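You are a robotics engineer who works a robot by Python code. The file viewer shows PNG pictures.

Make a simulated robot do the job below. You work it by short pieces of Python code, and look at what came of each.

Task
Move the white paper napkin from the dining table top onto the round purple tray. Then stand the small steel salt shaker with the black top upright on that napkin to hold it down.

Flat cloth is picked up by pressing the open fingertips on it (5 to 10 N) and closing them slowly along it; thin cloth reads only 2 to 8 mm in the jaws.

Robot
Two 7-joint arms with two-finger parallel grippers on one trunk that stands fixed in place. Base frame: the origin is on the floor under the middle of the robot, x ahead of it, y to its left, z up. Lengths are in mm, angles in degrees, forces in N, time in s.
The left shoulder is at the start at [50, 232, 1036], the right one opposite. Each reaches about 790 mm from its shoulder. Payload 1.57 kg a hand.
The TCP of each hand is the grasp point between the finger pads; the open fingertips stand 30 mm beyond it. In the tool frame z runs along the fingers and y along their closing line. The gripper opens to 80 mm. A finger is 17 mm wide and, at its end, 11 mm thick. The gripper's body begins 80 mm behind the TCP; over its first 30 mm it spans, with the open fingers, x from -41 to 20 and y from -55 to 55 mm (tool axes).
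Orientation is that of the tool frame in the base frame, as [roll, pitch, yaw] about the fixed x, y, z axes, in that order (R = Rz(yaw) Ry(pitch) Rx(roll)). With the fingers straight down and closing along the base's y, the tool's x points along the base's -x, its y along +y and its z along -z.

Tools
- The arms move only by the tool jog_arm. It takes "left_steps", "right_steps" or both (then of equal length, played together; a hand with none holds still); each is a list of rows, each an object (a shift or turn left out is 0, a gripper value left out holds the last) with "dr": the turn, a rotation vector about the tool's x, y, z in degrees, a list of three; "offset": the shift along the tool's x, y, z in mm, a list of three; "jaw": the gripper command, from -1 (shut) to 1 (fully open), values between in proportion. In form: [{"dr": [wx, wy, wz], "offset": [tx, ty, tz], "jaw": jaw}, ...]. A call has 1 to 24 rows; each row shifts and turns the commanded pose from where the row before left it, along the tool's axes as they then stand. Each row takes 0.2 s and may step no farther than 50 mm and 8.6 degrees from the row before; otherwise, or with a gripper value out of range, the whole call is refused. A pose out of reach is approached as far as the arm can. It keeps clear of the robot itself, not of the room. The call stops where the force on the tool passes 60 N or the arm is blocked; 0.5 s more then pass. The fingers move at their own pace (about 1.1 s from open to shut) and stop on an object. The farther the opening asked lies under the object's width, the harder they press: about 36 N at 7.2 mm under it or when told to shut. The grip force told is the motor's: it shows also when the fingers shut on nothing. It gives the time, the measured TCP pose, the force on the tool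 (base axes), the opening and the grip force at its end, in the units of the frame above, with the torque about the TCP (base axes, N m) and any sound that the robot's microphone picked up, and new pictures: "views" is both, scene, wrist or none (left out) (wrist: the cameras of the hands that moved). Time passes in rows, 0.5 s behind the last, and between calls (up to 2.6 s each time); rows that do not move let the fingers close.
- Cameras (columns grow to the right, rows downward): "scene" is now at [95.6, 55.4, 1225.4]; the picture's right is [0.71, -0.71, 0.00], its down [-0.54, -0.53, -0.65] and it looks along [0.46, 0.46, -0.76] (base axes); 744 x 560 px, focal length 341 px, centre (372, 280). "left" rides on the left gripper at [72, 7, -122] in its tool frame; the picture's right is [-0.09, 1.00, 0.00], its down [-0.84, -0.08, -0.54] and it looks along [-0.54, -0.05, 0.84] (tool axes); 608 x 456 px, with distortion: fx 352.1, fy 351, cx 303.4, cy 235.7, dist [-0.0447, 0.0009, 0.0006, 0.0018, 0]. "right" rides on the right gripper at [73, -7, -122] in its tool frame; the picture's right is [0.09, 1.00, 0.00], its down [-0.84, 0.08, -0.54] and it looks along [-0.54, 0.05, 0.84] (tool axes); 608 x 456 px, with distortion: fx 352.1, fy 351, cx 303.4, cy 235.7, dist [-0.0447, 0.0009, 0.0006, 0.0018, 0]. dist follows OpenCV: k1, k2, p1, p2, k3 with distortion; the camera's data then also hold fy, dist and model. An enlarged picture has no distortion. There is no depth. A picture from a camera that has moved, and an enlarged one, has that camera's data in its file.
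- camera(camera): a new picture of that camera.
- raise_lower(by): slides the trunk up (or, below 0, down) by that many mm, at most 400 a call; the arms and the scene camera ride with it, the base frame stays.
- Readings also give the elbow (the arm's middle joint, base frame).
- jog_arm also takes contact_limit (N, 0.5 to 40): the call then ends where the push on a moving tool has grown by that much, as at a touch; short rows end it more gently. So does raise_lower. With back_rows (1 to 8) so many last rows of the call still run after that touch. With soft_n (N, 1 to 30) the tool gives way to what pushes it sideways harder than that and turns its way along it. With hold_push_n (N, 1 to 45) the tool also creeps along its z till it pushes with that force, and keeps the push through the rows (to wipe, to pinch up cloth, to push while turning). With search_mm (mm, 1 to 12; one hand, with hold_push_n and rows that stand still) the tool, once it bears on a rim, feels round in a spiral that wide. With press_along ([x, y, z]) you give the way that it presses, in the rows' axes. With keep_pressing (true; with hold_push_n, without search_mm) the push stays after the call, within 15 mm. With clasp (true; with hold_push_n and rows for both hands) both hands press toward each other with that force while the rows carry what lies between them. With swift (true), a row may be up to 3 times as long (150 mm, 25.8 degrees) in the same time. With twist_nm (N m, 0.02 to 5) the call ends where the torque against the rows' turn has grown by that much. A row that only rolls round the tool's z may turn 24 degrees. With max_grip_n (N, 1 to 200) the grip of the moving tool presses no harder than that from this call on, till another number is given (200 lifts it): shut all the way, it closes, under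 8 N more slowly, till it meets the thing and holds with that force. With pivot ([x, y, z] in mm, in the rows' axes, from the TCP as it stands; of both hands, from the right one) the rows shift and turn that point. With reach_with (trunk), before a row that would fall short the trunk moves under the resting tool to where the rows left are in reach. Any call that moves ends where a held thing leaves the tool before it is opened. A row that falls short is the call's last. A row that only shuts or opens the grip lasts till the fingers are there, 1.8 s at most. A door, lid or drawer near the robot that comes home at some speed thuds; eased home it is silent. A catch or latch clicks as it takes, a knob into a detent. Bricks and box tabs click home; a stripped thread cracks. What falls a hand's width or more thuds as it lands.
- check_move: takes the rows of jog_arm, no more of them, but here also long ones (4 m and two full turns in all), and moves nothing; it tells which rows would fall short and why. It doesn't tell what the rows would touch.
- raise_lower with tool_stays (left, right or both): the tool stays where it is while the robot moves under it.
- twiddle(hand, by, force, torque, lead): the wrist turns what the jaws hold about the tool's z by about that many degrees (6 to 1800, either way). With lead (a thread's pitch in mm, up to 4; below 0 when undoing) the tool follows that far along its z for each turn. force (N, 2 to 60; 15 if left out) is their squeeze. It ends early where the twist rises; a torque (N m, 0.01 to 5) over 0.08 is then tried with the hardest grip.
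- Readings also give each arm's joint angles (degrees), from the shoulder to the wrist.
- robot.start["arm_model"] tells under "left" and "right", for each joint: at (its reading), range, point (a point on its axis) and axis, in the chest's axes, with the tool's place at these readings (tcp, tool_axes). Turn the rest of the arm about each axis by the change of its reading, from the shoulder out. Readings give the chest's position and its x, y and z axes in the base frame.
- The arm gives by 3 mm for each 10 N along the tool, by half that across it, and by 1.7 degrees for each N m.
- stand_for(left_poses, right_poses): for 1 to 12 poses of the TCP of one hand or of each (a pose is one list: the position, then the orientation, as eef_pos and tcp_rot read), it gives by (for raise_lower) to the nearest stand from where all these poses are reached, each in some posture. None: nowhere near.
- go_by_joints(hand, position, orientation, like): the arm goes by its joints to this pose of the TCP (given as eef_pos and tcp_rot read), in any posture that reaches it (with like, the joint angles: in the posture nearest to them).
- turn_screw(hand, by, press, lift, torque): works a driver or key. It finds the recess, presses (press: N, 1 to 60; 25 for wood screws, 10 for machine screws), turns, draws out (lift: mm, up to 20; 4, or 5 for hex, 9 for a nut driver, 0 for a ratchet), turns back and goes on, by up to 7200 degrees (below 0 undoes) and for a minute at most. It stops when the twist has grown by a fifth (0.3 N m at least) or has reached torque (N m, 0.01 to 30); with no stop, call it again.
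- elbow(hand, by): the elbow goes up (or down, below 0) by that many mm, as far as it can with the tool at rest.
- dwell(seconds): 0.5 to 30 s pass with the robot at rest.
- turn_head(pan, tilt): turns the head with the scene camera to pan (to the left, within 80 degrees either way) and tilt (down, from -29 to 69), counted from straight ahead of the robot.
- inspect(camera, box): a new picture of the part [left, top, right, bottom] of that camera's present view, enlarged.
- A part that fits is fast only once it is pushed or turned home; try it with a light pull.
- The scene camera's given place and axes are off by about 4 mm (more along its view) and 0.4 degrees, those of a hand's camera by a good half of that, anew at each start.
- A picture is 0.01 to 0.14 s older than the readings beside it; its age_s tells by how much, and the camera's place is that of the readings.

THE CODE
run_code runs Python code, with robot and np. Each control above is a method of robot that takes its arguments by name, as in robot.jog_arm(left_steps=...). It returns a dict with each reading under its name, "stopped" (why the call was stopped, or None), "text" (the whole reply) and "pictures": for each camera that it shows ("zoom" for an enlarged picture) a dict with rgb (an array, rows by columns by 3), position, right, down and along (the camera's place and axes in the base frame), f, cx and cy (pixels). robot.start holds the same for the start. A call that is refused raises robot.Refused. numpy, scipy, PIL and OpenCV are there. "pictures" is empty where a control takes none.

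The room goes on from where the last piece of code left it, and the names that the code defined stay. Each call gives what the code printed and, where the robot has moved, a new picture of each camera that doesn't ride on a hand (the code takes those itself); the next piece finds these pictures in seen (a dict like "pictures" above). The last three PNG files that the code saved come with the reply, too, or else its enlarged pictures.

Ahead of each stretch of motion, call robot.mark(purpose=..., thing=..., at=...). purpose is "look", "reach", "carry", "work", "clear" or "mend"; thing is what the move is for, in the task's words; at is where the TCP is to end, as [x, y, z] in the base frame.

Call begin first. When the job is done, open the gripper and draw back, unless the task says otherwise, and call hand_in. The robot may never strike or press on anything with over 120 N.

Request:
begin()

```text
The code runs in /workdir/runs/start0.
clock: 0.0
left_eef_pos: [319.9, 479.2, 1026.5]
left_tcp_rot: [-179.9, 0.1, -180.0]
left_wrist_force: [-1.0, 0.0, -0.2]
left_ft_torque: [0.03, -0.03, 0.01]
left_finger_gap: 79.8
left_gripper_force: 0.0
left_joint angles: [112.9, -8.8, 74.8, 95.9, 64.7, 104.9, 86.4]
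left_elbow: [319.0, 205.7, 1156.6]
right_eef_pos: [404.1, 79.9, 976.2]
right_tcp_rot: [180.0, 0.0, -179.9]
right_wrist_force: [0.5, 0.2, 0.3]
right_ft_torque: [0.03, 0.01, 0.0]
right_finger_gap: 80.1
right_gripper_force: 0.1
right_joint angles: [103.4, -5.0, -76.9, 71.5, -80.7, 105.3, -100.8]
right_elbow: [332.9, -187.1, 1111.1]
trunk travel left (down, up): [-204.0, 238.0]
chest position: [-0.4, -1.1, 1036.6]
chest axes: [[1.0, 0.0004, 0.0], [-0.0004, 1.0, 0.0], [0.0, 0.0, 1.0]]
head pan, tilt: [44.8, 49.2]
at 0 s; pictures: scene
```

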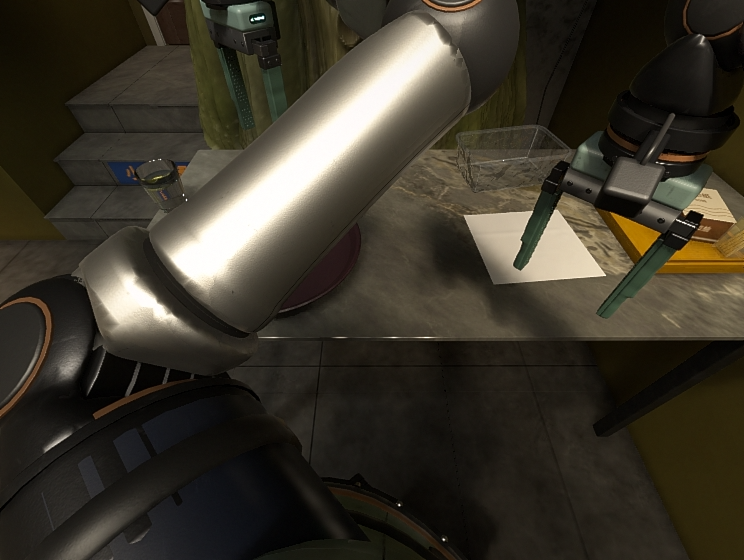

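```python
from PIL import Image
import json
print(robot.start.keys())
print(robot.start['arm_model'])
P={}
for c in ['left','right','scene']:
    r=robot.camera(camera=c)
    p=r['pictures'][c]; P[c]=p
    print(c,{k:v for k,v in p.items() if k!='rgb'})
    im=Image.fromarray(p['rgb']); im=im.resize((im.width*2,im.height*2),Image.LANCZOS); im.save(f'{c}0.png')
```

```text
dict_keys(['stopped', 'text', 'clock', 'left_eef_pos', 'left_tcp_rot', 'left_wrist_force', 'left_ft_torque', 'left_finger_gap', 'left_gripper_force', 'left_joint angles', 'left_elbow', 'right_eef_pos', 'right_tcp_rot', 'right_wrist_force', 'right_ft_torque', 'right_finger_gap', 'right_gripper_force', 'right_joint angles', 'right_elbow', 'trunk travel left (down, up)', 'chest position', 'chest axes', 'head pan, tilt', 'pictures', 'arm_model'])
{'left': {'at': [112.89, -8.78, 74.82, 95.85, 64.7, 104.89, 86.44], 'range': [[-66.0, 170.0], [-23.0, 147.0], [-147.0, 147.0], [2.0, 144.0], [-164.0, 164.0], [-115.0, 115.0], [-172.0, 172.0]], 'point': [[50.0, 167.7, 0.0], [50.0, 232.1, 0.0], [130.4, 218.6, 34.0], [318.8, 206.2, 119.2], [331.6, 293.1, 150.9], [320.1, 480.0, 200.9], [320.1, 480.0, 145.9]], 'axis': [[0.0, -1.0, 0.0], [-0.389, 0.0, 0.9213], [-0.9105, 0.1526, -0.3844], [-0.4122, -0.2588, 0.8736], [0.0592, -0.9644, -0.2577], [-0.9981, -0.0613, 0.0], [0.0001, -0.0008, 1.0]], 'slides': [False, False, False, False, False, False, False], 'tcp': [320.1, 480.2, -9.1], 'tool_axes': [[-1.0, 0.0008, 0.0001], [0.0008, 1.0, 0.0008], [-0.0001, 0.0008, -1.0]]}, 'right': {'at': [103.4, -5.04, -76.94, 71.46, -80.73, 105.25, -100.76], 'range': [[-66.0, 170.0], [-23.0, 147.0], [-147.0, 147.0], [2.0, 144.0], [-164.0, 164.0], [-115.0, 115.0], [-172.0, 172.0]], 'point': [[50.0, -167.7, 0.0], [50.0, -232.1, 0.0], [135.6, -224.3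, 20.4], [332.7, -186.8, 72.0], [368.3, -104.9, 99.1], [403.1, 78.8, 150.0], [403.1, 78.8, 95.0]], 'axis': [[0.0, -1.0, 0.0], [0.2318, 0.0, -0.9728], [0.969, 0.0878, 0.2309], [-0.2065, -0.225, 0.9522], [0.1796, 0.948, 0.2629], [-0.9825, 0.1861, 0.0002], [-0.0002, -0.0001, -1.0]], 'slides': [False, False, False, False, False, False, False], 'tcp': [403.0, 78.8, -60.0], 'tool_axes': [[-1.0, -0.0006, 0.0002], [-0.0006, 1.0, -0.0001], [-0.0002, -0.0001, -1.0]]}}
left {'position': array([ 247.3,  486.7, 1148.9]), 'right': array([ 9.160e-02,  9.958e-01, -1.000e-04]), 'down': array([ 0.8366, -0.0769,  0.5425]), 'along': array([ 0.5401, -0.0497, -0.84  ]), 'f': 352.1, 'cx': 303.4, 'cy': 235.7, 'fy': 351.0, 'dist': array([-0.0447,  0.0009,  0.0006,  0.0018,  0.    ]), 'model': 'radial', 'age_s': 0.043}
right {'position': array([ 330.9,   72. , 1096.2]), 'right': array([-9.270e-02,  9.957e-01, -8.000e-04]), 'down': array([0.8362, 0.0783, 0.5427]), 'along': array([ 0.5405,  0.0497, -0.8399]), 'f': 352.1, 'cx': 303.4, 'cy': 235.7, 'fy': 351.0, 'dist': array([-0.0447,  0.0009,  0.0006,  0.0018,  0.    ]), 'model': 'radial', 'age_s': 0.03}
scene {'position': array([  95.6,   55.4, 1225.4]), 'right': array([ 0.7051, -0.7091,  0.    ]), 'down': array([-0.5372, -0.5341, -0.6528]), 'along': array([ 0.4629,  0.4603, -0.7576]), 'f': 341.2, 'cx': 372.0, 'cy': 280.0, 'age_s': 0.022}
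at 0 s; pictures: left0.png, right0.png, scene0.png
```

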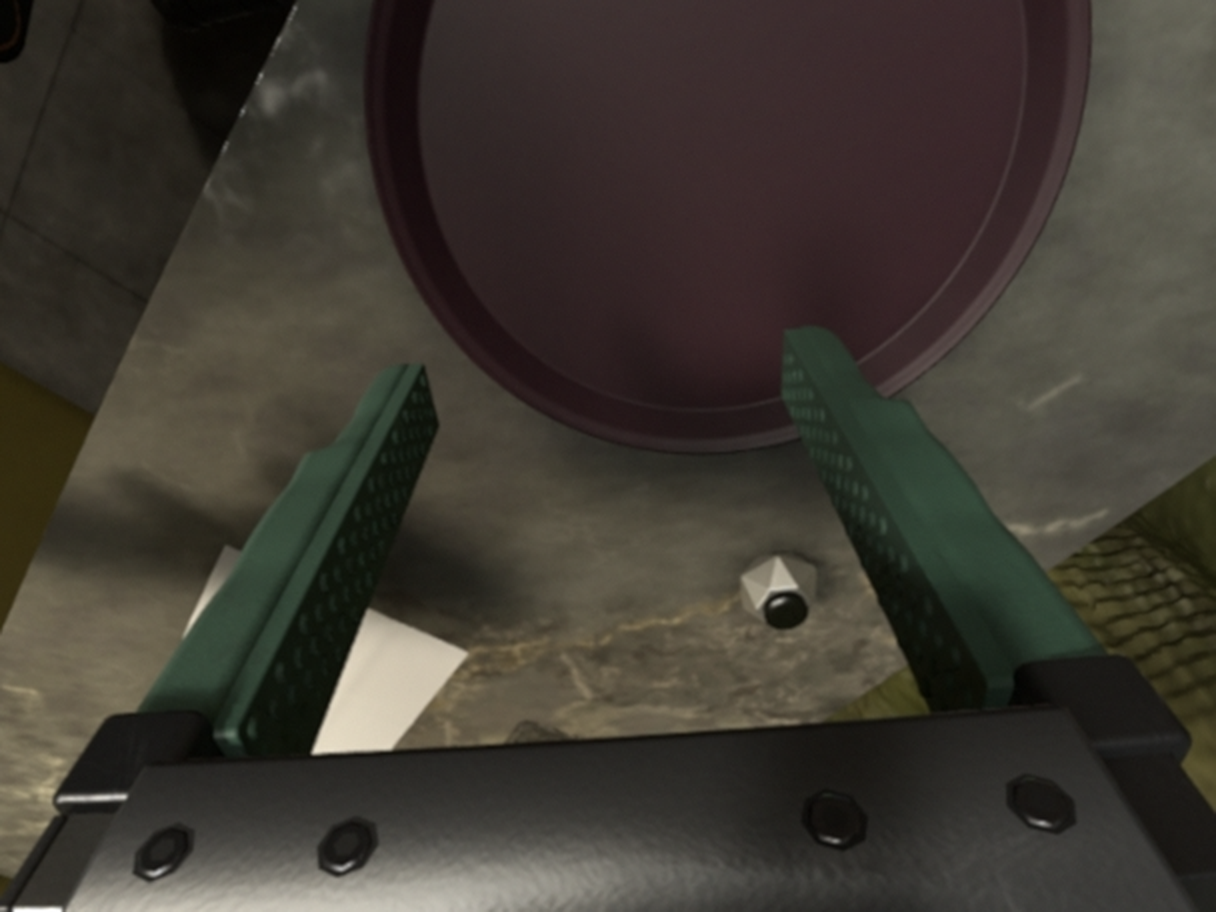

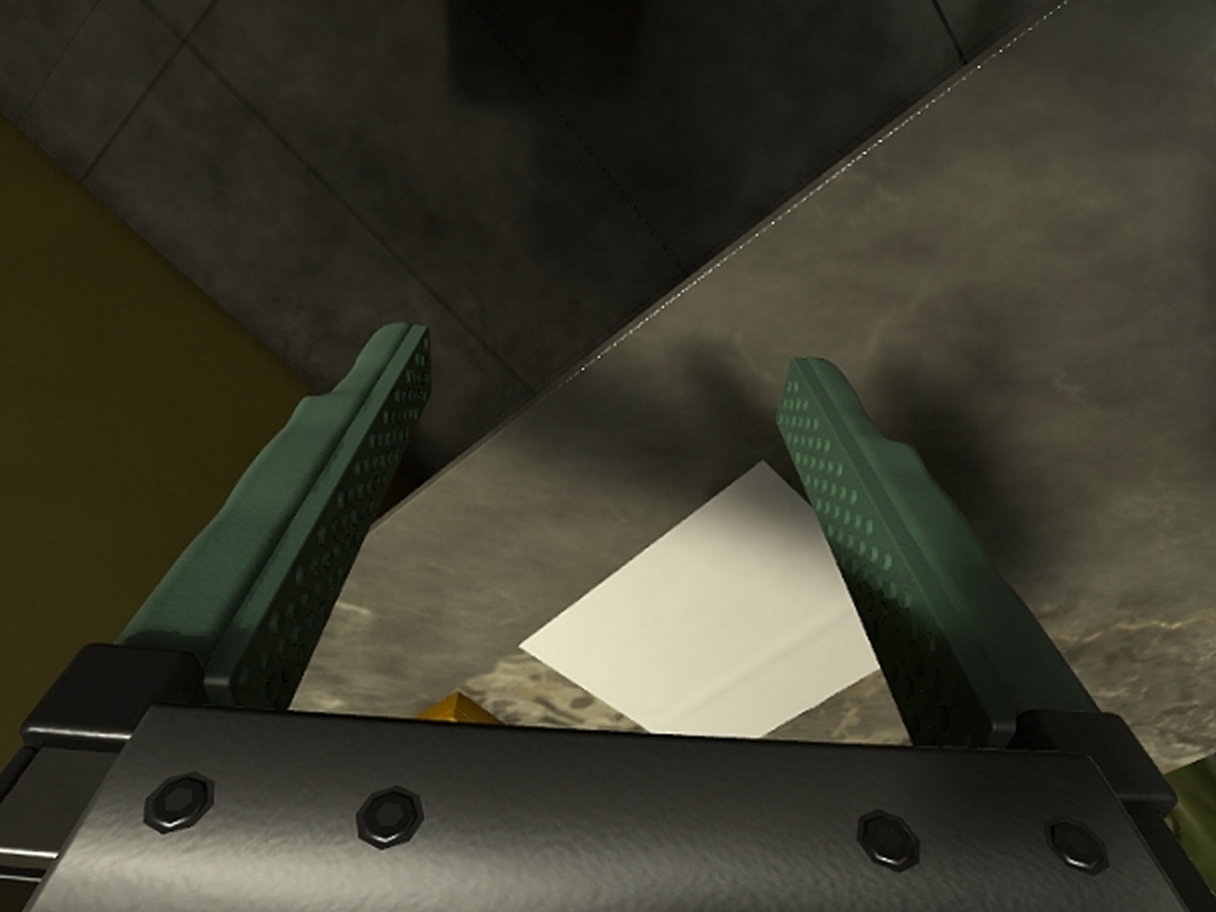

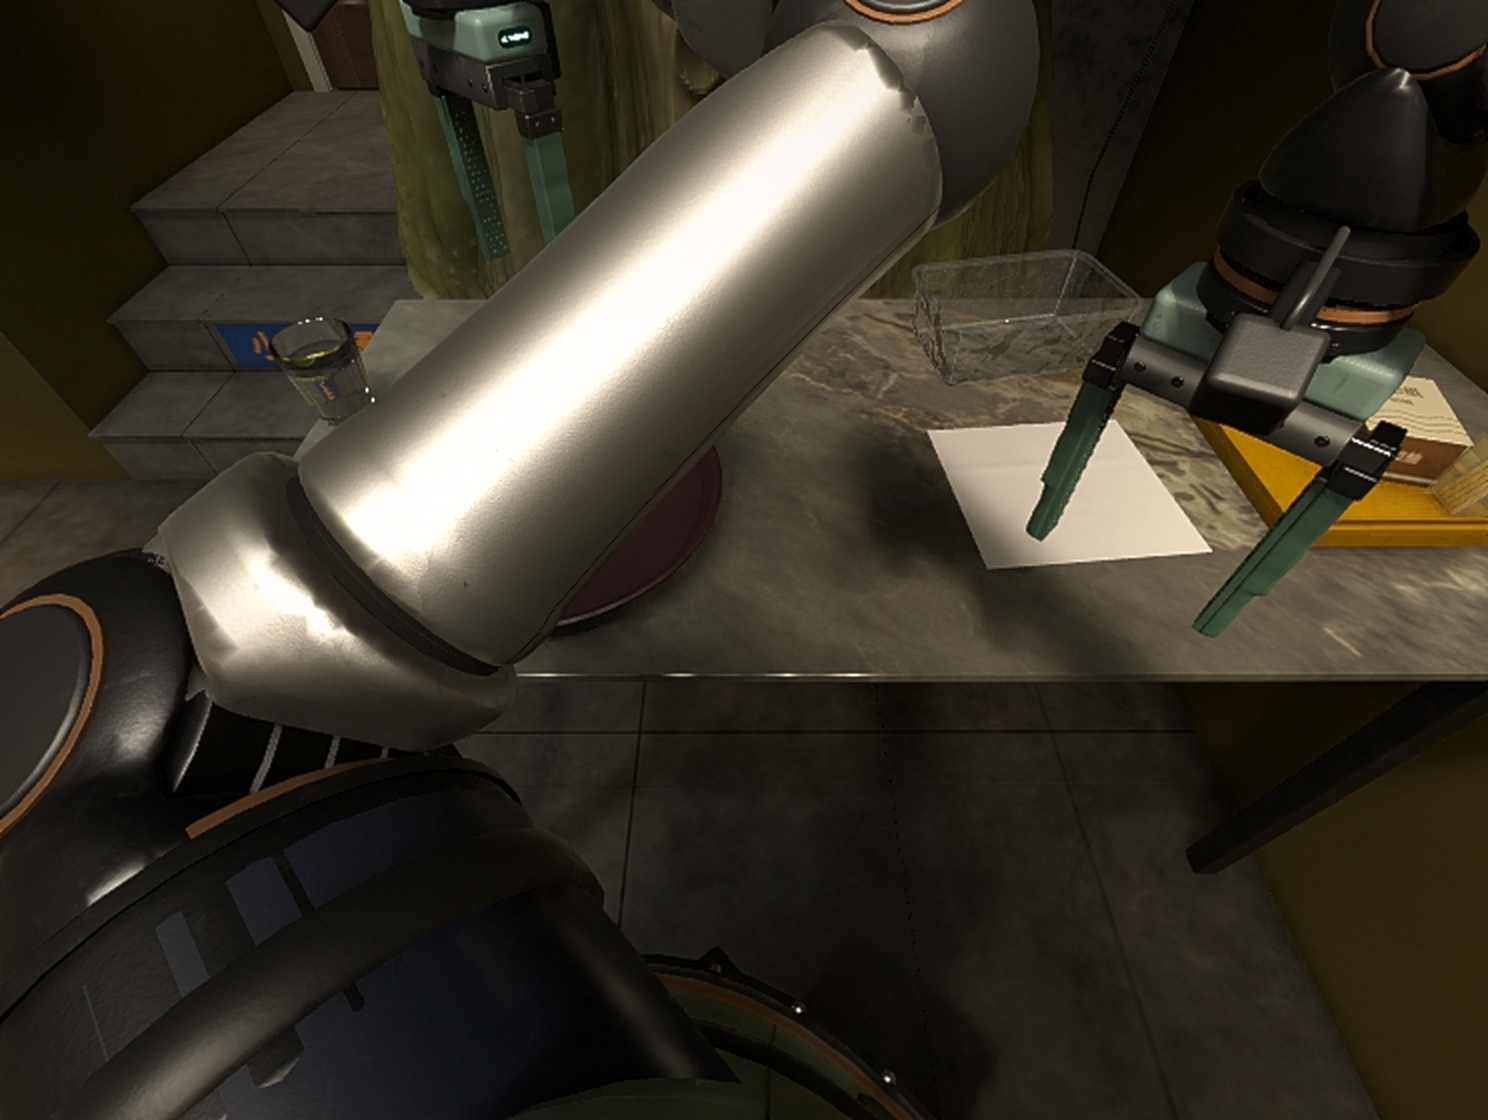

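```python
import cv2
from scipy.spatial.transform import Rotation as Rot
def ray(p,u,v):
    if 'dist' in p and p.get('dist') is not None:
        K=np.array([[p['f'],0,p['cx']],[0,p.get('fy',p['f']),p['cy']],[0,0,1]])
        x,y=cv2.undistortPoints(np.array([[[u,v]]],float),K,np.array(p['dist'],float))[0,0]
    else:
        x,y=(u-p['cx'])/p['f'],(v-p['cy'])/p.get('fy',p['f'])
    d=x*p['right']+y*p['down']+p['along']
    return np.array(p['position'],float),d/np.linalg.norm(d)
def onz(p,u,v,z):
    o,d=ray(p,u,v); return o+d*(z-o[2])/d[2]
def tri(*rays):
    A=np.zeros((3,3));b=np.zeros(3)
    for o,d in rays:
        M=np.eye(3)-np.outer(d,d);A+=M;b+=M@o
    X=np.linalg.solve(A,b)
    return X,[float(np.linalg.norm(np.cross(X-o,d)).round(1)) for o,d in rays]
def proj(p,X):
    X=np.atleast_2d(np.array(X,float))-p['position']
    c=np.stack([X@p['right'],X@p['down'],X@p['along']],1)
    K=np.array([[p['f'],0,p['cx']],[0,p.get('fy',p['f']),p['cy']],[0,0,1]])
    dist=np.array(p['dist'],float) if p.get('dist') is not None else np.zeros(5)
    return cv2.projectPoints(c,np.zeros(3),np.zeros(3),K,dist)[0][:,0]
np.set_printoptions(precision=1,suppress=True)
S,L,R=P['scene'],P['left'],P['right']
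print('A',tri(ray(S,494,284),ray(R,381.5,230),ray(L,113,273)))
print('A',tri(ray(S,494,284),ray(R,381.5,230)))
print('B',tri(ray(S,605.5,275),ray(R,259.5,323.5)))
print('D',tri(ray(S,464,215.5),ray(L,234,326.5)))
Z={}
for n,c,b in [('shk','left',[350,260,430,330]),('nap','scene',[440,180,640,320]),('side','scene',[564,110,744,300])]:
    z=robot.inspect(camera=c,box=b)['pictures']['zoom'];Z[n]=z
    print({k:v for k,v in z.items() if k!='rgb'},z['rgb'].shape)
    Image.fromarray(z['rgb']).save(n+'.png')
```

```text
A (array([537.6, 180.7, 751.7]), [2.6, 1.4, 3.5])
A (array([538.1, 181.4, 748.2]), [1.0, 1.0])
B (array([726.9,  43.6, 730.3]), [0.5, 0.5])
D (array([667.1, 334.6, 748.4]), [2.6, 2.6])
{'position': array([ 247.3,  486.7, 1148.9]), 'right': array([ 0.1,  1. , -0. ]), 'down': array([ 0.8, -0.1,  0.5]), 'along': array([ 0.5, -0. , -0.8]), 'f': 2257.4, 'cx': -253.6, 'cy': -156.5, 'age_s': 0.043} (454, 608, 3)
{'position': array([  95.6,   55.4, 1225.4]), 'right': array([ 0.7, -0.7,  0. ]), 'down': array([-0.5, -0.5, -0.7]), 'along': array([ 0.5,  0.5, -0.8]), 'f': 1269.3, 'cx': -253.0, 'cy': 391.6, 'age_s': 0.022} (560, 744, 3)
{'position': array([  95.6,   55.4, 1225.4]), 'right': array([ 0.7, -0.7,  0. ]), 'down': array([-0.5, -0.5, -0.7]), 'along': array([ 0.5,  0.5, -0.8]), 'f': 1005.7, 'cx': -352.4, 'cy': 501.1, 'age_s': 0.022} (560, 744, 3)
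at 0 s; pictures: shk.png, nap.png, side.png
```

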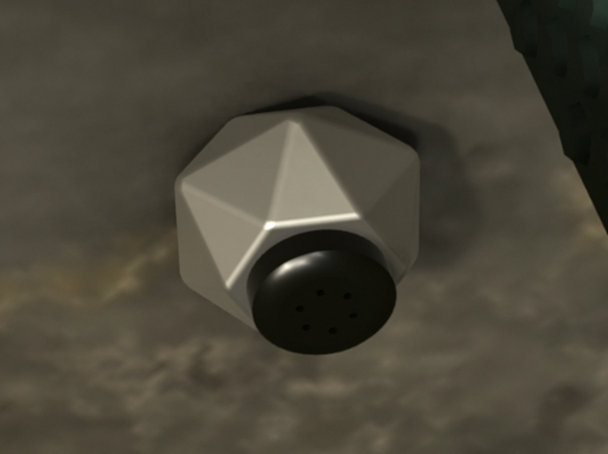

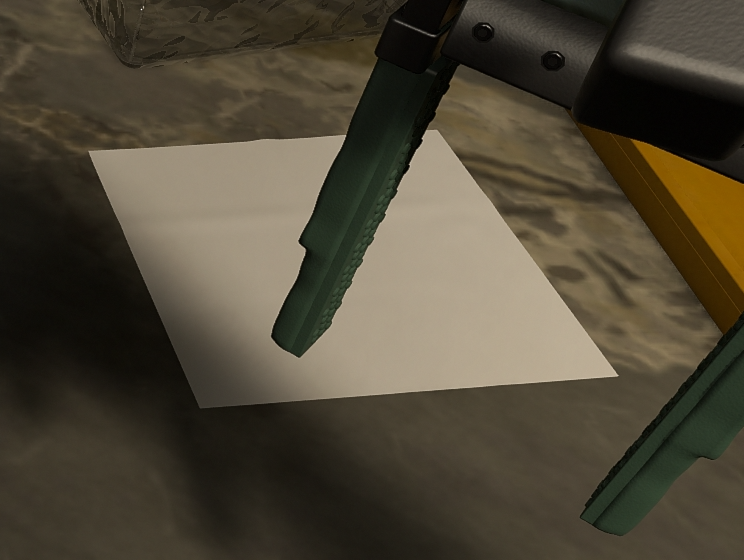

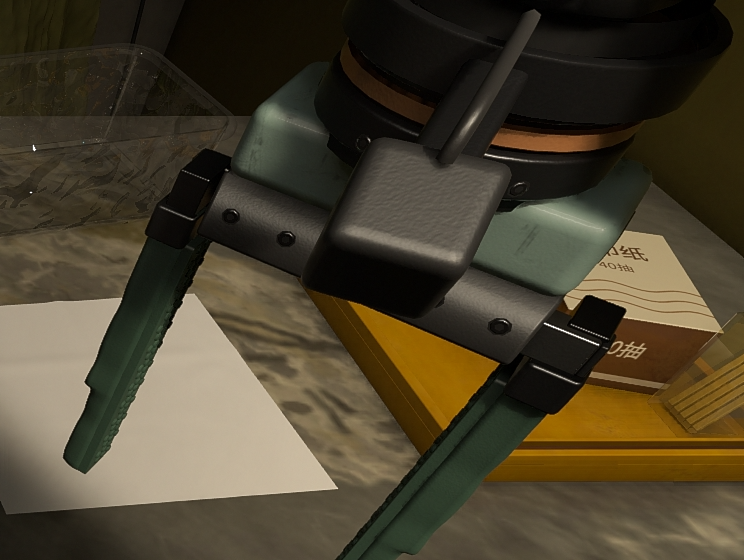

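```python
zt=750
N=np.array([onz(Z['nap'],u,v,zt) for u,v in [(200,407.5),(618,376),(437,130),(88.5,151.5)]])
print(N,[np.linalg.norm(N[i]-N[(i+1)%4]).round() for i in range(4)],N.mean(0))
print(onz(R,381.5,230,zt),onz(R,259.5,323.5,zt),onz(L,113,273,zt),onz(L,234,326.5,zt))
def circ(pts):
    A=np.c_[2*pts[:,0],2*pts[:,1],np.ones(len(pts))];b=(pts[:,:2]**2).sum(1)
    s=np.linalg.lstsq(A,b,rcond=None)[0];r=np.sqrt(s[2]+s[0]**2+s[1]**2)
    return s[:2],r,np.linalg.norm(pts[:,:2]-s[:2],axis=1)-r
rim=[(372,10),(364,100),(385,240),(450,365),(560,428),(700,453),(790,442),(950,345),(1040,230),(1085,100),(1091,20)]
for z in (765,775,785):
    print(z,circ(np.array([onz(L,u/2,v/2,z) for u,v in rim])))
    print([onz(S,u/2,v/2,z) for u,v in [(721,480),(690,555),(620,607),(556,627)]])
inn=[(432,10),(419,120),(450,250),(530,355),(680,410),(780,399),(900,335),(990,210),(1026,60)]
print(circ(np.array([onz(L,u/2,v/2,754) for u,v in inn])))
for z in (750,780,810,830): print(z,onz(Z['shk'],324,300,z),onz(Z['shk'],298,215,z),onz(Z['shk'],290,170,z))
print('table edge',[onz(S,u/2,v/2,zt) for u,v in [(520,676),(1480,678),(398,299),(1100,298)]])
print('glass',onz(S,345/2,410/2,zt),'box',[onz(S,u/2,v/2,zt) for u,v in [(945,385),(1090,368)]],'ytray',[onz(S,u/2,v/2,zt) for u,v in [(1290,547),(1195,425)]])
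```

```text
[[535.  179.9 750. ]
 [700.2  42.9 750. ]
 [825.7 196.5 750. ]
 [661.  333.2 750. ]] [np.float64(215.0), np.float64(198.0), np.float64(214.0), np.float64(198.0)] [680.5 188.1 750. ]
[537.4 181.9 750. ] [705.9  44.7 750. ] [543.3 177.5 750. ] [669.3 334.2 750. ]
765 (array([308.6, 537.4]), np.float64(180.71386506856712), array([-3. , -3.1,  0.3,  8.4, -0.1, -3.2, -1.2, -2.9,  0.3,  1.9,  2.3]))
[array([435., 425., 765.]), array([347. , 373.6, 765. ]), array([266.4, 372.3, 765. ]), array([216.6, 393.4, 765. ])]
775 (array([307. , 536.1]), np.float64(176.00654896884254), array([-2.9, -3. ,  0.3,  8.1, -0.1, -3.1, -1.2, -2.8,  0.3,  1.9,  2.2]))
[array([427.7, 417. , 775. ]), array([341.5, 366.7, 775. ]), array([262.7, 365.4, 775. ]), array([213.9, 386. , 775. ])]
785 (array([305.4, 534.8]), np.float64(171.29923286911674), array([-2.8, -2.9,  0.3,  7.9, -0.1, -3.1, -1.2, -2.8,  0.3,  1.8,  2.1]))
[array([420.3, 409. , 785. ]), array([336.1, 359.8, 785. ]), array([259. , 358.5, 785. ]), array([211.3, 378.7, 785. ])]
(array([307.2, 539.3]), np.float64(154.92031067157487), array([-0.1, -0.3, -0.2,  1.2, -0.7, -0.5,  0.9, -0.9,  0.6]))
750 [647.5 590.2 750. ] [619.3 582.9 750. ] [605.1 580.4 750. ]
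780 [617.4 582.4 780. ] [591.3 575.6 780. ] [578.2 573.4 780. ]
810 [587.3 574.7 810. ] [563.4 568.4 810. ] [551.3 566.3 810. ]
830 [567.2 569.5 830. ] [544.7 563.6 830. ] [533.4 561.6 830. ]
table edge [array([172.3, 385. , 750. ]), array([ 713. , -161.3,  750. ]), array([ 386.6, 1013.9,  750. ]), array([1068. ,  332.4,  750. ])]
glass [226.2 823.6 750. ] box [array([746.7, 368.3, 750. ]), array([900.4, 263.3, 750. ])] ytray [array([757.4,  -6.4, 750. ]), array([878.7, 129. , 750. ])]
at 0 s; pictures: none, as the robot has not moved
```

```python
from scipy.spatial.transform import Slerp
last=dict(robot.start)
def pose(h='left',r=None):
    r=r or last
    return np.array(r[h+'_eef_pos'],float),Rot.from_euler('xyz',r[h+'_tcp_rot'],degrees=True)
def ori(yaw,tilt):
    # fingers lean by tilt toward the heading yaw; closing line level, across the heading
    return Rot.from_euler('z',yaw,degrees=True)*Rot.from_euler('y',-tilt,degrees=True)*Rot.from_matrix(np.diag([-1.,1,-1]))
def jawv(mm): return float(np.clip(mm/40-1,-1,1))
def rows_from(p0,R0,poses,jaws=None):
    rows=[]
    for i,(p,Rr) in enumerate(poses):
        row={'offset':[float(x) for x in R0.inv().apply(p-p0)],'dr':[float(x) for x in (R0.inv()*Rr).as_rotvec(degrees=True)]}
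        if jaws is not None and jaws[i] is not None: row['jaw']=float(jaws[i])
        rows.append(row);p0,R0=p,Rr
    return rows
def ease(n,k=0.6):
    t=np.arange(1,n+1)/n
    return (1-k)*t+k*(3*t**2-2*t**3)
def bez(ctrl,ts):
    from math import comb
    ctrl=np.array(ctrl,float);n=len(ctrl)-1
    u=np.linspace(0,1,400)
    C=sum(comb(n,i)*np.outer(u**i*(1-u)**(n-i),ctrl[i]) for i in range(n+1))
    s=np.r_[0,np.cumsum(np.linalg.norm(np.diff(C,axis=0),axis=1))];s/=max(s[-1],1e-9)
    return np.stack([np.interp(ts,s,C[:,j]) for j in range(3)],1)
def path(ctrl,R1,n,h='left',k=0.6,rfrac=1.0,start=None):
    p0,R0=start or pose(h)
    ts=ease(n,k)
    ps=bez([p0]+list(ctrl),ts)
    sl=Slerp([0,1],Rot.concatenate([R0,R1]))
    return [(ps[i],sl(min(1,ts[i]/rfrac))) for i in range(n)]
def show(r):
    global last
    last={**last,**r}
    print(r['text'])
def save(r,c,name,s=2):
    p=r['pictures'][c];im=Image.fromarray(p['rgb']);im.resize((int(im.width*s),int(im.height*s)),Image.LANCZOS).save(name+'.png');return p
NA,NB,NC,ND=N+np.array([3,0.5,0])
e1=((NB-NA)+(NC-ND));e1/=np.linalg.norm(e1);e2=np.array([-e1[1],e1[0],0])
yawN=np.degrees(np.arctan2(e2[1],e2[0]));print(yawN)
G=(NA+ND)/2+50*e1;print(G)
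for tilt in (0,6,10,14):
    Rn=ori(yawN,tilt);zt_=Rn.apply([0,0,1])
    Pn=G-zt_*30+[0,0,1]
    ps=path([Pn-zt_*150,Pn],Rn,16,rfrac=0.85)
    print(tilt,Pn,robot.check_move(left_steps=rows_from(*pose(),ps))['text'])
```

```text
50.317815466411965
[639.5 225.1 750. ]
0 [639.5 225.1 781. ] left hand would fall short: row 9, 10, 11, 12, 13, 14, 15, 16 (row 9: the arm would meet the other arm; short by 8.0 mm and 1.0 degrees; no clear posture reaches the last pose from here; it does with the tool turned by [1.0, -15.0, 0.0] degrees about the base axes; with reach_with the robot looks for a place from which the rows are in reach)
6 [637.5 222.7 780.8] left hand would fall short: row 9, 10, 11, 12, 13, 14, 15 (row 9: the arm would meet the robot's body; short by 31.0 mm and 4.0 degrees; another posture of the arm reaches the last pose; with reach_with the robot looks for a place from which the rows are in reach)
10 [636.2 221.1 780.5] left hand would fall short: row 9, 10, 11, 12, 13, 14 (row 9: the arm would meet the robot's body; short by 40.0 mm and 5.0 degrees; another posture of the arm reaches the last pose; with reach_with the robot looks for a place from which the rows are in reach)
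14 [634.9 219.5 780.1] left hand would fall short: row 9, 10, 11, 12, 13, 14, 15 (row 9: the arm would meet the robot's body; short by 41.0 mm and 5.0 degrees; another posture of the arm reaches the last pose; with reach_with the robot looks for a place from which the rows are in reach)
at 0 s; pictures: scene
```

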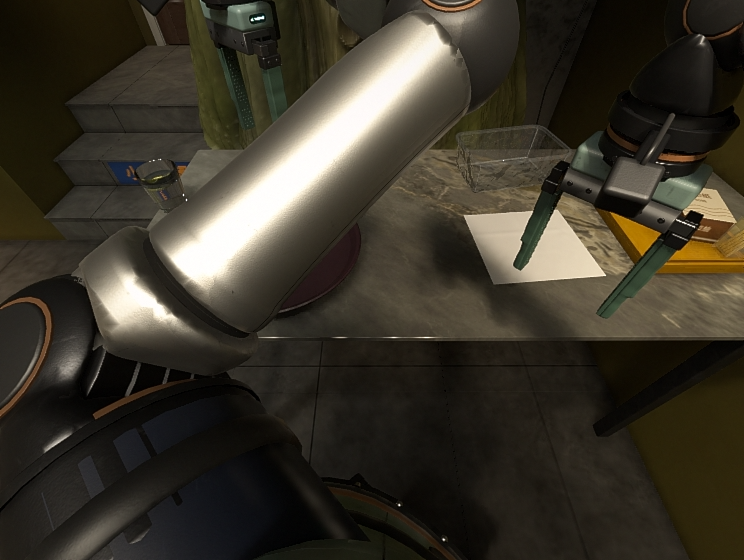

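```python
print('wall',onz(R,0,57,0),onz(R,155,192,0),onz(S,600,365,0),onz(S,680,555,0))
pr,Rr=pose('right')
for dr in ([0,-80,0],[-20,-130,0],[-30,-200,0]):
  for tilt in (0,6,10):
    Rn=ori(yawN,tilt);zt_=Rn.apply([0,0,1])
    Pn=G-zt_*30+[0,0,1]
    ps=path([Pn-zt_*150,Pn],Rn,16,rfrac=0.85)
    pr_=path([pr+dr],Rr,8,h='right');pr_+= [pr_[-1]]*8
    print(dr,tilt,robot.check_move(left_steps=rows_from(*pose(),ps),right_steps=rows_from(pr,Rr,pr_))['text'])
```

```text
wall [ 500.4 -800.6    0. ] [ 904.1 -392.4    0. ] [1161.2 -139.8    0. ] [ 731.7 -527.1    0. ]
[0, -80, 0] 0 left hand would fall short: row 10, 11, 12, 13, 14, 15 (row 10: joint 2, 7 at its end (1 is at the shoulder); short by 30.0 mm and 4.0 degrees; no clear posture reaches the last pose from here; it does with the tool turned by [1.0, -15.0, 0.0] degrees about the base axes; with reach_with the robot looks for a place from which the rows are in reach)
[0, -80, 0] 6 left hand would fall short: row 9, 10, 11, 12, 13, 14, 15 (row 9: the arm would meet the robot's body; short by 31.0 mm and 4.0 degrees; another posture of the arm reaches the last pose; with reach_with the robot looks for a place from which the rows are in reach)
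[0, -80, 0] 10 left hand would fall short: row 9, 10, 11, 12, 13, 14 (row 9: the arm would meet the robot's body; short by 40.0 mm and 5.0 degrees; another posture of the arm reaches the last pose; with reach_with the robot looks for a place from which the rows are in reach)
[-20, -130, 0] 0 left hand would fall short: row 10, 11, 12, 13, 14, 15 (row 10: joint 2, 7 at its end (1 is at the shoulder); short by 30.0 mm and 4.0 degrees; no clear posture reaches the last pose from here; it does with the tool turned by [1.0, -15.0, 0.0] degrees about the base axes; with reach_with the robot looks for a place from which the rows are in reach)
[-20, -130, 0] 6 left hand would fall short: row 9, 10, 11, 12, 13, 14, 15 (row 9: the arm would meet the robot's body; short by 31.0 mm and 4.0 degrees; another posture of the arm reaches the last pose; with reach_with the robot looks for a place from which the rows are in reach)
[-20, -130, 0] 10 left hand would fall short: row 9, 10, 11, 12, 13, 14 (row 9: the arm would meet the robot's body; short by 40.0 mm and 5.0 degrees; another posture of the arm reaches the last pose; with reach_with the robot looks for a place from which the rows are in reach)
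[-30, -200, 0] 0 left hand would fall short: row 10, 11, 12, 13, 14, 15 (row 10: joint 2, 7 at its end (1 is at the shoulder); short by 30.0 mm and 4.0 degrees; no clear posture reaches the last pose from here; it does with the tool turned by [1.0, -15.0, 0.0] degrees about the base axes; with reach_with the robot looks for a place from which the rows are in reach)
[-30, -200, 0] 6 left hand would fall short: row 9, 10, 11, 12, 13, 14, 15 (row 9: the arm would meet the robot's body; short by 31.0 mm and 4.0 degrees; another posture of the arm reaches the last pose; with reach_with the robot looks for a place from which the rows are in reach)
[-30, -200, 0] 10 left hand would fall short: row 9, 10, 11, 12, 13, 14 (row 9: the arm would meet the robot's body; short by 40.0 mm and 5.0 degrees; another posture of the arm reaches the last pose; with reach_with the robot looks for a place from which the rows are in reach)
at 0 s; pictures: scene
```

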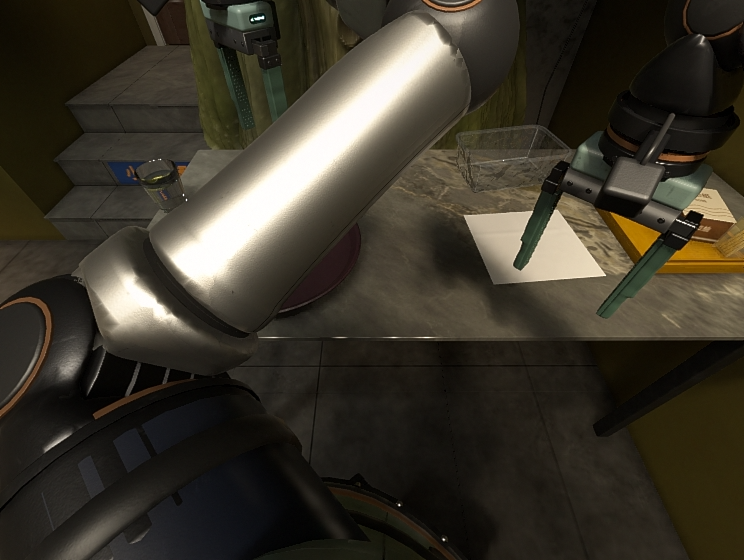

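```python
AM=robot.start['arm_model']
def fk(q,h='left',chest=None):
    m=AM[h];chest=np.array(last['chest position']) if chest is None else chest
    Rm=np.eye(3);t=np.zeros(3);pts=[]
    for i in range(7):
        a=np.array(m['axis'][i]);p=np.array(m['point'][i])
        pts.append(Rm@p+t+chest)
        Ri=Rot.from_rotvec(a/np.linalg.norm(a)*np.radians(q[i]-m['at'][i])).as_matrix()
        t=Rm@(p-Ri@p)+t;Rm=Rm@Ri
    return Rm@np.array(m['tcp'])+t+chest,Rot.from_matrix(Rm@np.array(m['tool_axes']).T),np.array(pts)
for dr in ([0,0,0],[0,-80,0],[-20,-140,0]):
  for tilt in (4,7,10,14):
    Rn=ori(yawN-180,-tilt);zt_=Rn.apply([0,0,1])
    Pn=G-zt_*30+[0,0,1]
    ps=path([Pn-zt_*130,Pn],Rn,22,rfrac=0.95,k=0.4)
    pr_=path([pr+dr],Rr,10,h='right');pr_+= [pr_[-1]]*12
    print(dr,tilt,robot.check_move(left_steps=rows_from(*pose(),ps),right_steps=rows_from(pr,Rr,pr_))['text'])
```

```text
[0, 0, 0] 4 every row is in reach
[0, 0, 0] 7 every row is in reach
[0, 0, 0] 10 left hand would fall short: row 20, 21, 22 (row 20: the arm would meet the other arm; short by 18.0 mm and 5.0 degrees; another posture of the arm reaches the last pose; with reach_with the robot looks for a place from which the rows are in reach)
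[0, 0, 0] 14 left hand would fall short: row 13, 14, 15 (row 13: the arm would meet the robot's body; short by 17.0 mm and 5.0 degrees; another posture of the arm reaches the last pose; with reach_with the robot looks for a place from which the rows are in reach)
[0, -80, 0] 4 every row is in reach
[0, -80, 0] 7 every row is in reach
[0, -80, 0] 10 every row is in reach
[0, -80, 0] 14 left hand would fall short: row 13, 14, 15 (row 13: the arm would meet the robot's body; short by 17.0 mm and 5.0 degrees; another posture of the arm reaches the last pose; with reach_with the robot looks for a place from which the rows are in reach)
[-20, -140, 0] 4 every row is in reach
[-20, -140, 0] 7 every row is in reach
[-20, -140, 0] 10 every row is in reach
[-20, -140, 0] 14 left hand would fall short: row 13, 14, 15 (row 13: the arm would meet the robot's body; short by 17.0 mm and 5.0 degrees; another posture of the arm reaches the last pose; with reach_with the robot looks for a place from which the rows are in reach)
at 0 s; pictures: scene
```

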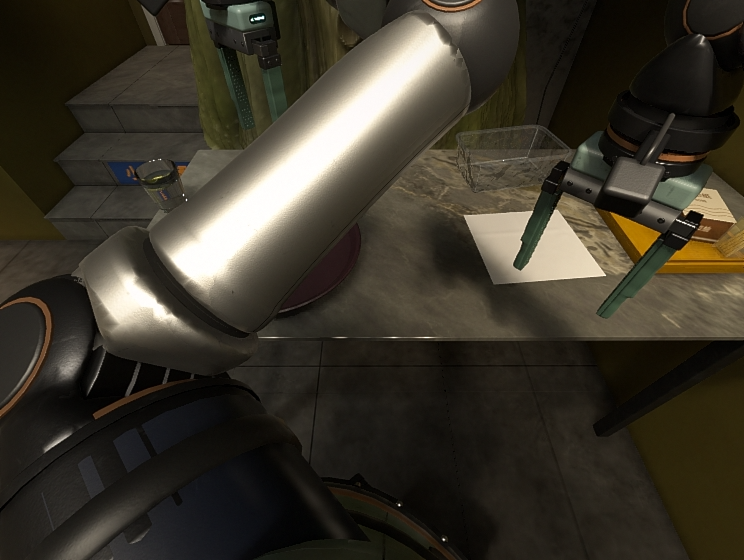

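```python
G=(NA+ND)/2+48*e1-5*e2
Rn=ori(yawN-180,-7);zn=Rn.apply([0,0,1])
Pn=G-zn*30+[0,0,1]
Ph=Pn-zn*25
ps=path([Pn-zn*140,Ph],Rn,21,rfrac=0.97,k=0.4)
pr_=path([pr+[0,-80,0]],Rr,10,h='right');pr_+= [pr_[-1]]*11
lr=rows_from(*pose(),ps,[None]*10+[jawv(60)]*11);rr=rows_from(pr,Rr,pr_)
print(max(np.linalg.norm(r['dr']) for r in lr),max(np.linalg.norm(r['offset']) for r in lr))
c=robot.check_move(left_steps=lr,right_steps=rr)['text'];print(c)
if c.startswith('every'):
    robot.mark(purpose='reach',thing='white paper napkin',at=[float(x) for x in Pn])
    r=robot.jog_arm(left_steps=lr,right_steps=rr,views='both');show(r)
    L1=save(r,'left','l1');R1=save(r,'right','r1');S1=r['pictures']['scene']
    print(Ph)
```

```text
7.643147197444911 27.576916829519647
every row is in reach
clock: 5.6
left_eef_pos: [630.2, 219.1, 804.3]
left_tcp_rot: [-179.6, -6.8, 50.5]
left_wrist_force: [-0.6, -0.7, -0.8]
left_ft_torque: [-0.02, -0.02, 0.03]
left_finger_gap: 59.8
left_gripper_force: 0.0
left_joint angles: [98.8, -15.7, 132.6, 33.4, 46.0, 71.9, 42.0]
left_elbow: [338.1, 167.4, 1067.5]
right_eef_pos: [403.6, -1.1, 975.8]
right_tcp_rot: [180.0, 0.0, 180.0]
right_wrist_force: [-0.9, 0.1, -0.2]
right_ft_torque: [-0.03, 0.01, -0.01]
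right_finger_gap: 80.1
right_gripper_force: 0.1
right_joint angles: [106.9, 11.2, -82.2, 87.0, -73.7, 101.6, -101.5]
right_elbow: [326.0, -267.0, 1124.7]
left joints allow a turn about the tool's z of: [210.0, -130.0]
right joints allow a turn about the tool's z of: [310.0, -70.0]
trunk travel left (down, up): [-204.0, 238.0]
chest position: [-0.3, -1.1, 1036.1]
chest axes: [[1.0, 0.0, -0.0001], [0.0, 1.0, 0.0], [0.0001, 0.0, 1.0]]
head pan, tilt: [44.8, 49.3]
[630.5 217.4 805.6]
at 6 s; pictures: scene, l1.png, r1.png
```

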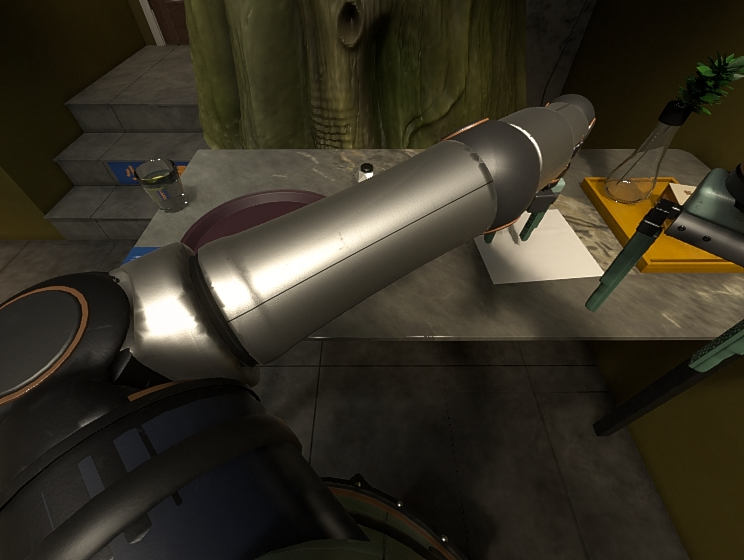

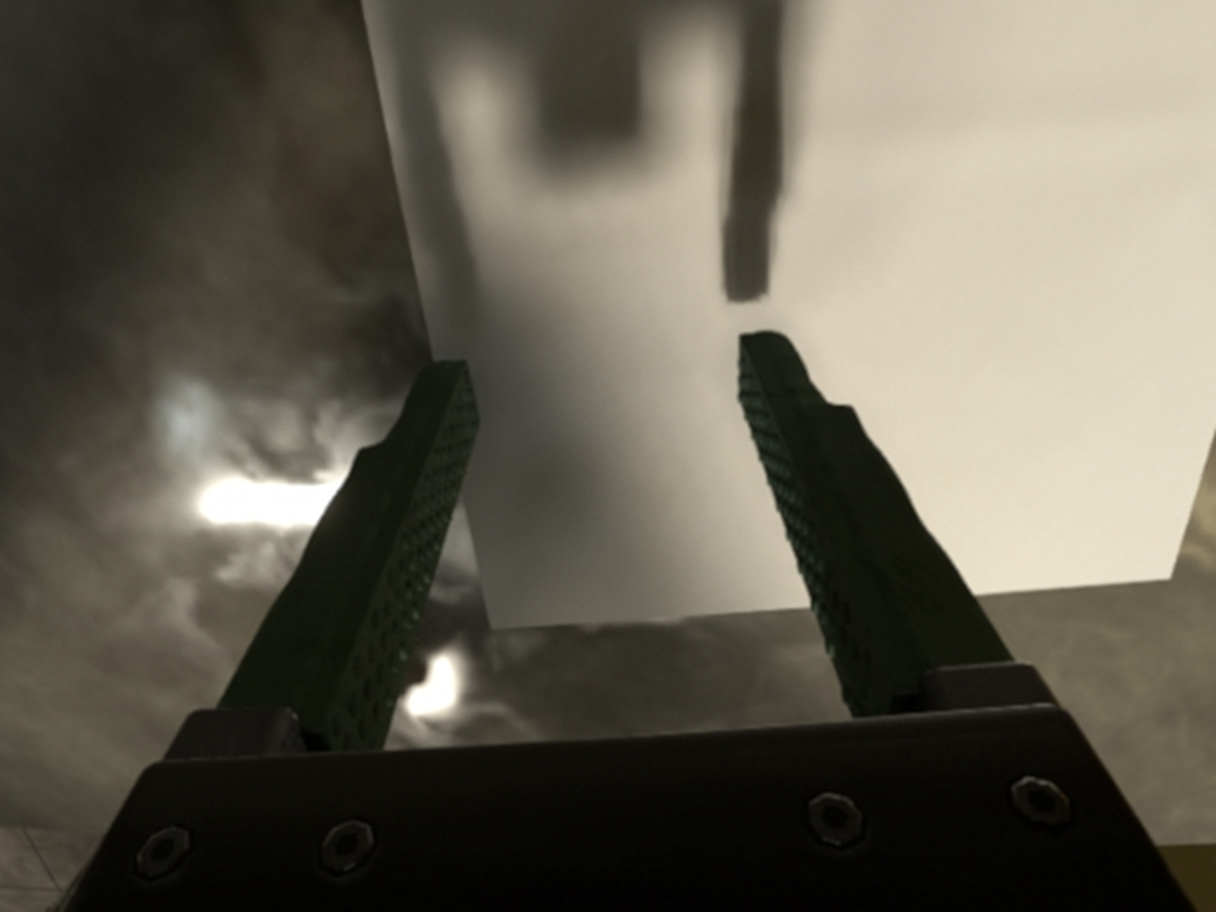

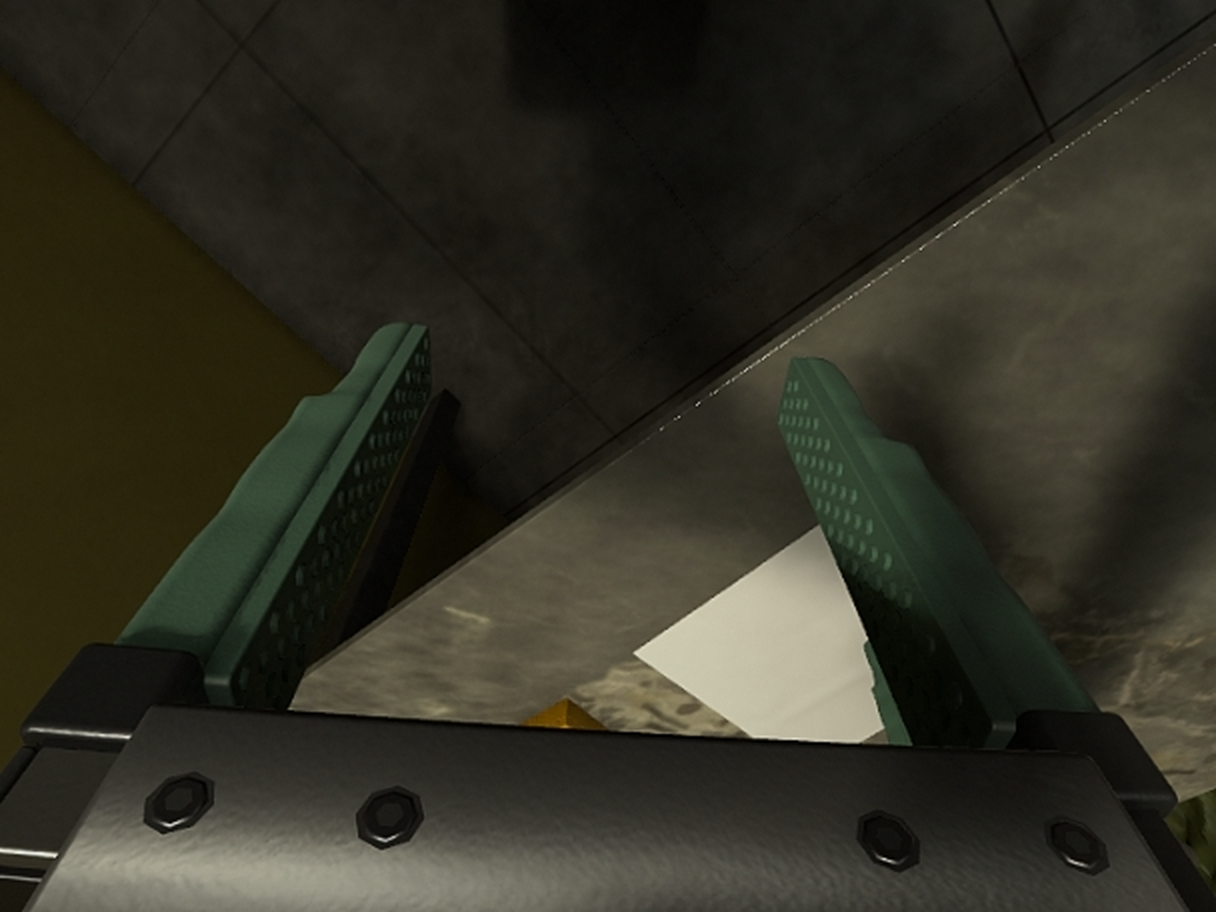

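```python
print('A',tri(ray(L1,245.5,314.5),ray(R,381.5,230),ray(Z['nap'],200,407.5)))
print('B',tri(ray(L1,585.5,289),ray(R,259.5,323.5),ray(R1,317,326.5),ray(Z['nap'],618,376)))
for z in (745,750):
    E=[onz(L1,u/2,v/2,z) for u,v in [(491,629),(431,350),(362,2),(1171,578),(1215,430)]]
    print(z,[(round((e-G)@e1,1),round((e-G)@e2,1)) for e in E])
z=robot.inspect(camera='scene',box=[336,150,396,195])['pictures']['zoom'];Z['shk2']=z;Image.fromarray(z['rgb']).save('shk2.png')
z=robot.inspect(camera='scene',box=[110,120,370,300])['pictures']['zoom'];Z['tr']=z;Image.fromarray(z['rgb']).save('tr.png')
```

```text
A (array([538. , 181.4, 747.8]), [0.3, 1.2, 1.1])
B (array([708.5,  44.2, 746.8]), [3.0, 0.7, 2.5, 2.9])
745 [(np.float64(-48.8), np.float64(-95.9)), (np.float64(-50.0), np.float64(1.9)), (np.float64(-50.5), np.float64(86.0)), (np.float64(176.2), np.float64(-92.9)), (np.float64(175.5), np.float64(-40.0))]
750 [(np.float64(-47.3), np.float64(-91.9)), (np.float64(-48.5), np.float64(3.3)), (np.float64(-49.0), np.float64(85.1)), (np.float64(171.7), np.float64(-89.1)), (np.float64(171.1), np.float64(-37.6))]
at 6 s; pictures: shk2.png, tr.png
```

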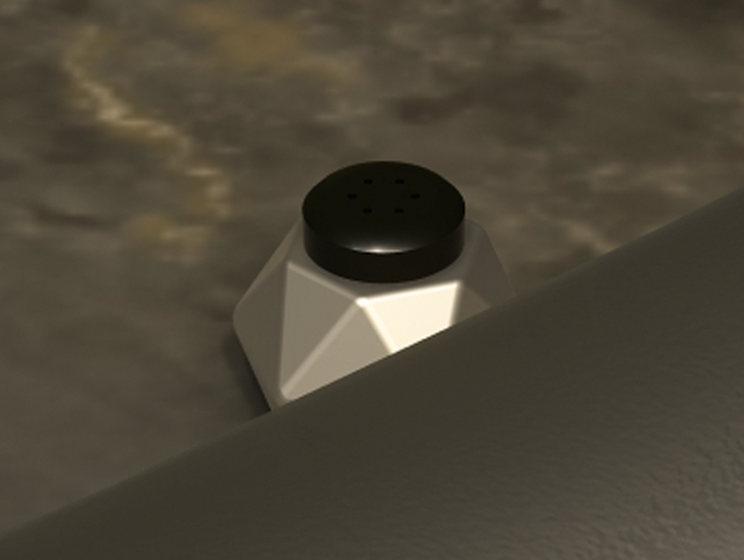

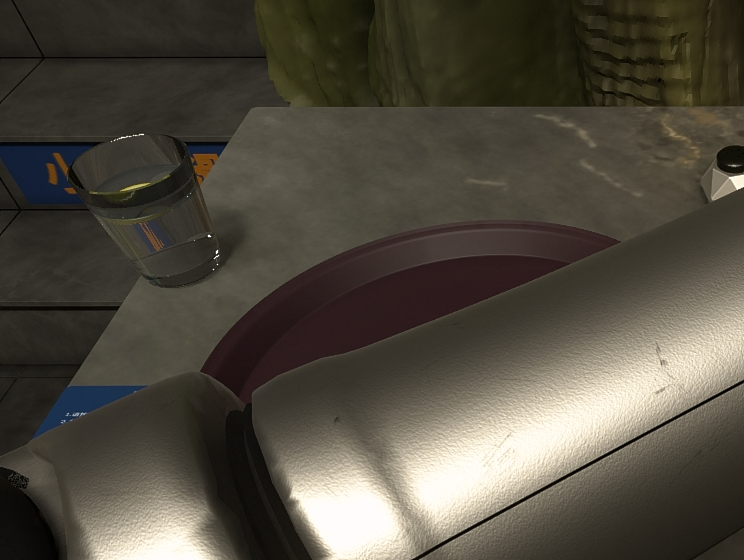

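```python
print('shaker top',tri(ray(Z['shk'],326.5,312),ray(Z['shk2'],383,196)))
robot.mark(purpose='reach',thing='white paper napkin',at=[float(x) for x in Pn-[0,0,3]])
r=robot.jog_arm(left_steps=[{'offset':[0,0,5]}]*4+[{'offset':[0,0,2]}]*8,contact_limit=4);show(r)
if r['stopped']:
    robot.mark(purpose='work',thing='white paper napkin',at=[float(x) for x in r['left_eef_pos']])
    rows=[{'jaw':jawv(g)} for g in np.linspace(56,0,15)]+[{'jaw':-1}]*2
    r=robot.jog_arm(left_steps=rows,hold_push_n=7,views='both');show(r)
    L2=save(r,'left','l2')
```

```text
shaker top (array([608.5, 580.4, 790.2]), [1.7, 1.7])
clock: 7.7
left_eef_pos: [632.6, 221.9, 781.6]
left_tcp_rot: [-179.8, -6.8, 50.5]
left_wrist_force: [0.7, -0.4, 1.1]
left_ft_torque: [-0.01, 0.03, 0.01]
left_finger_gap: 59.8
left_gripper_force: 0.0
left_joint angles: [95.3, -14.1, 132.0, 29.9, 46.3, 70.9, 43.2]
left_elbow: [340.2, 174.9, 1045.2]
right_eef_pos: [403.3, -1.2, 975.8]
right_tcp_rot: [180.0, 0.0, -179.9]
right_wrist_force: [-0.4, 0.7, -0.9]
right_ft_torque: [0.02, 0.02, -0.02]
right_finger_gap: 80.1
right_gripper_force: 0.1
right_joint angles: [106.9, 11.2, -82.2, 87.0, -73.7, 101.6, -101.5]
right_elbow: [326.0, -267.0, 1124.7]
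left joints allow a turn about the tool's z of: [210.0, -130.0]
trunk travel left (down, up): [-204.0, 239.0]
chest position: [1.0, -0.3, 1035.7]
chest axes: [[1.0, 0.0, 0.0001], [0.0, 1.0, 0.0], [-0.0001, 0.0, 1.0]]
head pan, tilt: [44.8, 49.2]
stopped in row 8 (left hand): the force on the tool changed by as much as was asked; the commanded pose now lies on the row's line, as far along as the tool got
clock: 14.4
left_eef_pos: [632.3, 221.7, 781.6]
left_tcp_rot: [-179.8, -7.2, 50.3]
left_wrist_force: [1.0, -0.7, 8.1]
left_mean force: [-0.11, 0.04, 7.02]
left_ft_torque: [-0.01, 0.05, -0.06]
left_finger_gap: 1.9
left_gripper_force: 36.1
left_joint angles: [95.1, -14.3, 131.5, 29.9, 46.4, 70.5, 43.2]
left_elbow: [339.8, 175.3, 1051.3]
right_eef_pos: [403.2, -1.8, 975.9]
right_tcp_rot: [180.0, 0.0, -179.9]
right_wrist_force: [-1.1, 0.4, 0.2]
right_mean force: [-0.08, 0.04, 0.01]
right_ft_torque: [0.06, -0.02, 0.0]
right_finger_gap: 80.1
right_gripper_force: 0.0
right_joint angles: [106.9, 11.2, -82.2, 87.0, -73.7, 101.6, -101.5]
right_elbow: [326.0, -267.0, 1124.7]
left joints allow a turn about the tool's z of: [210.0, -130.0]
trunk travel left (down, up): [-204.0, 239.0]
chest position: [-0.1, -1.2, 1035.3]
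chest axes: [[1.0, 0.0, 0.001], [0.0, 1.0, 0.0003], [-0.001, -0.0003, 1.0]]
head pan, tilt: [44.8, 49.2]
at 14 s; pictures: scene, l2.png
```

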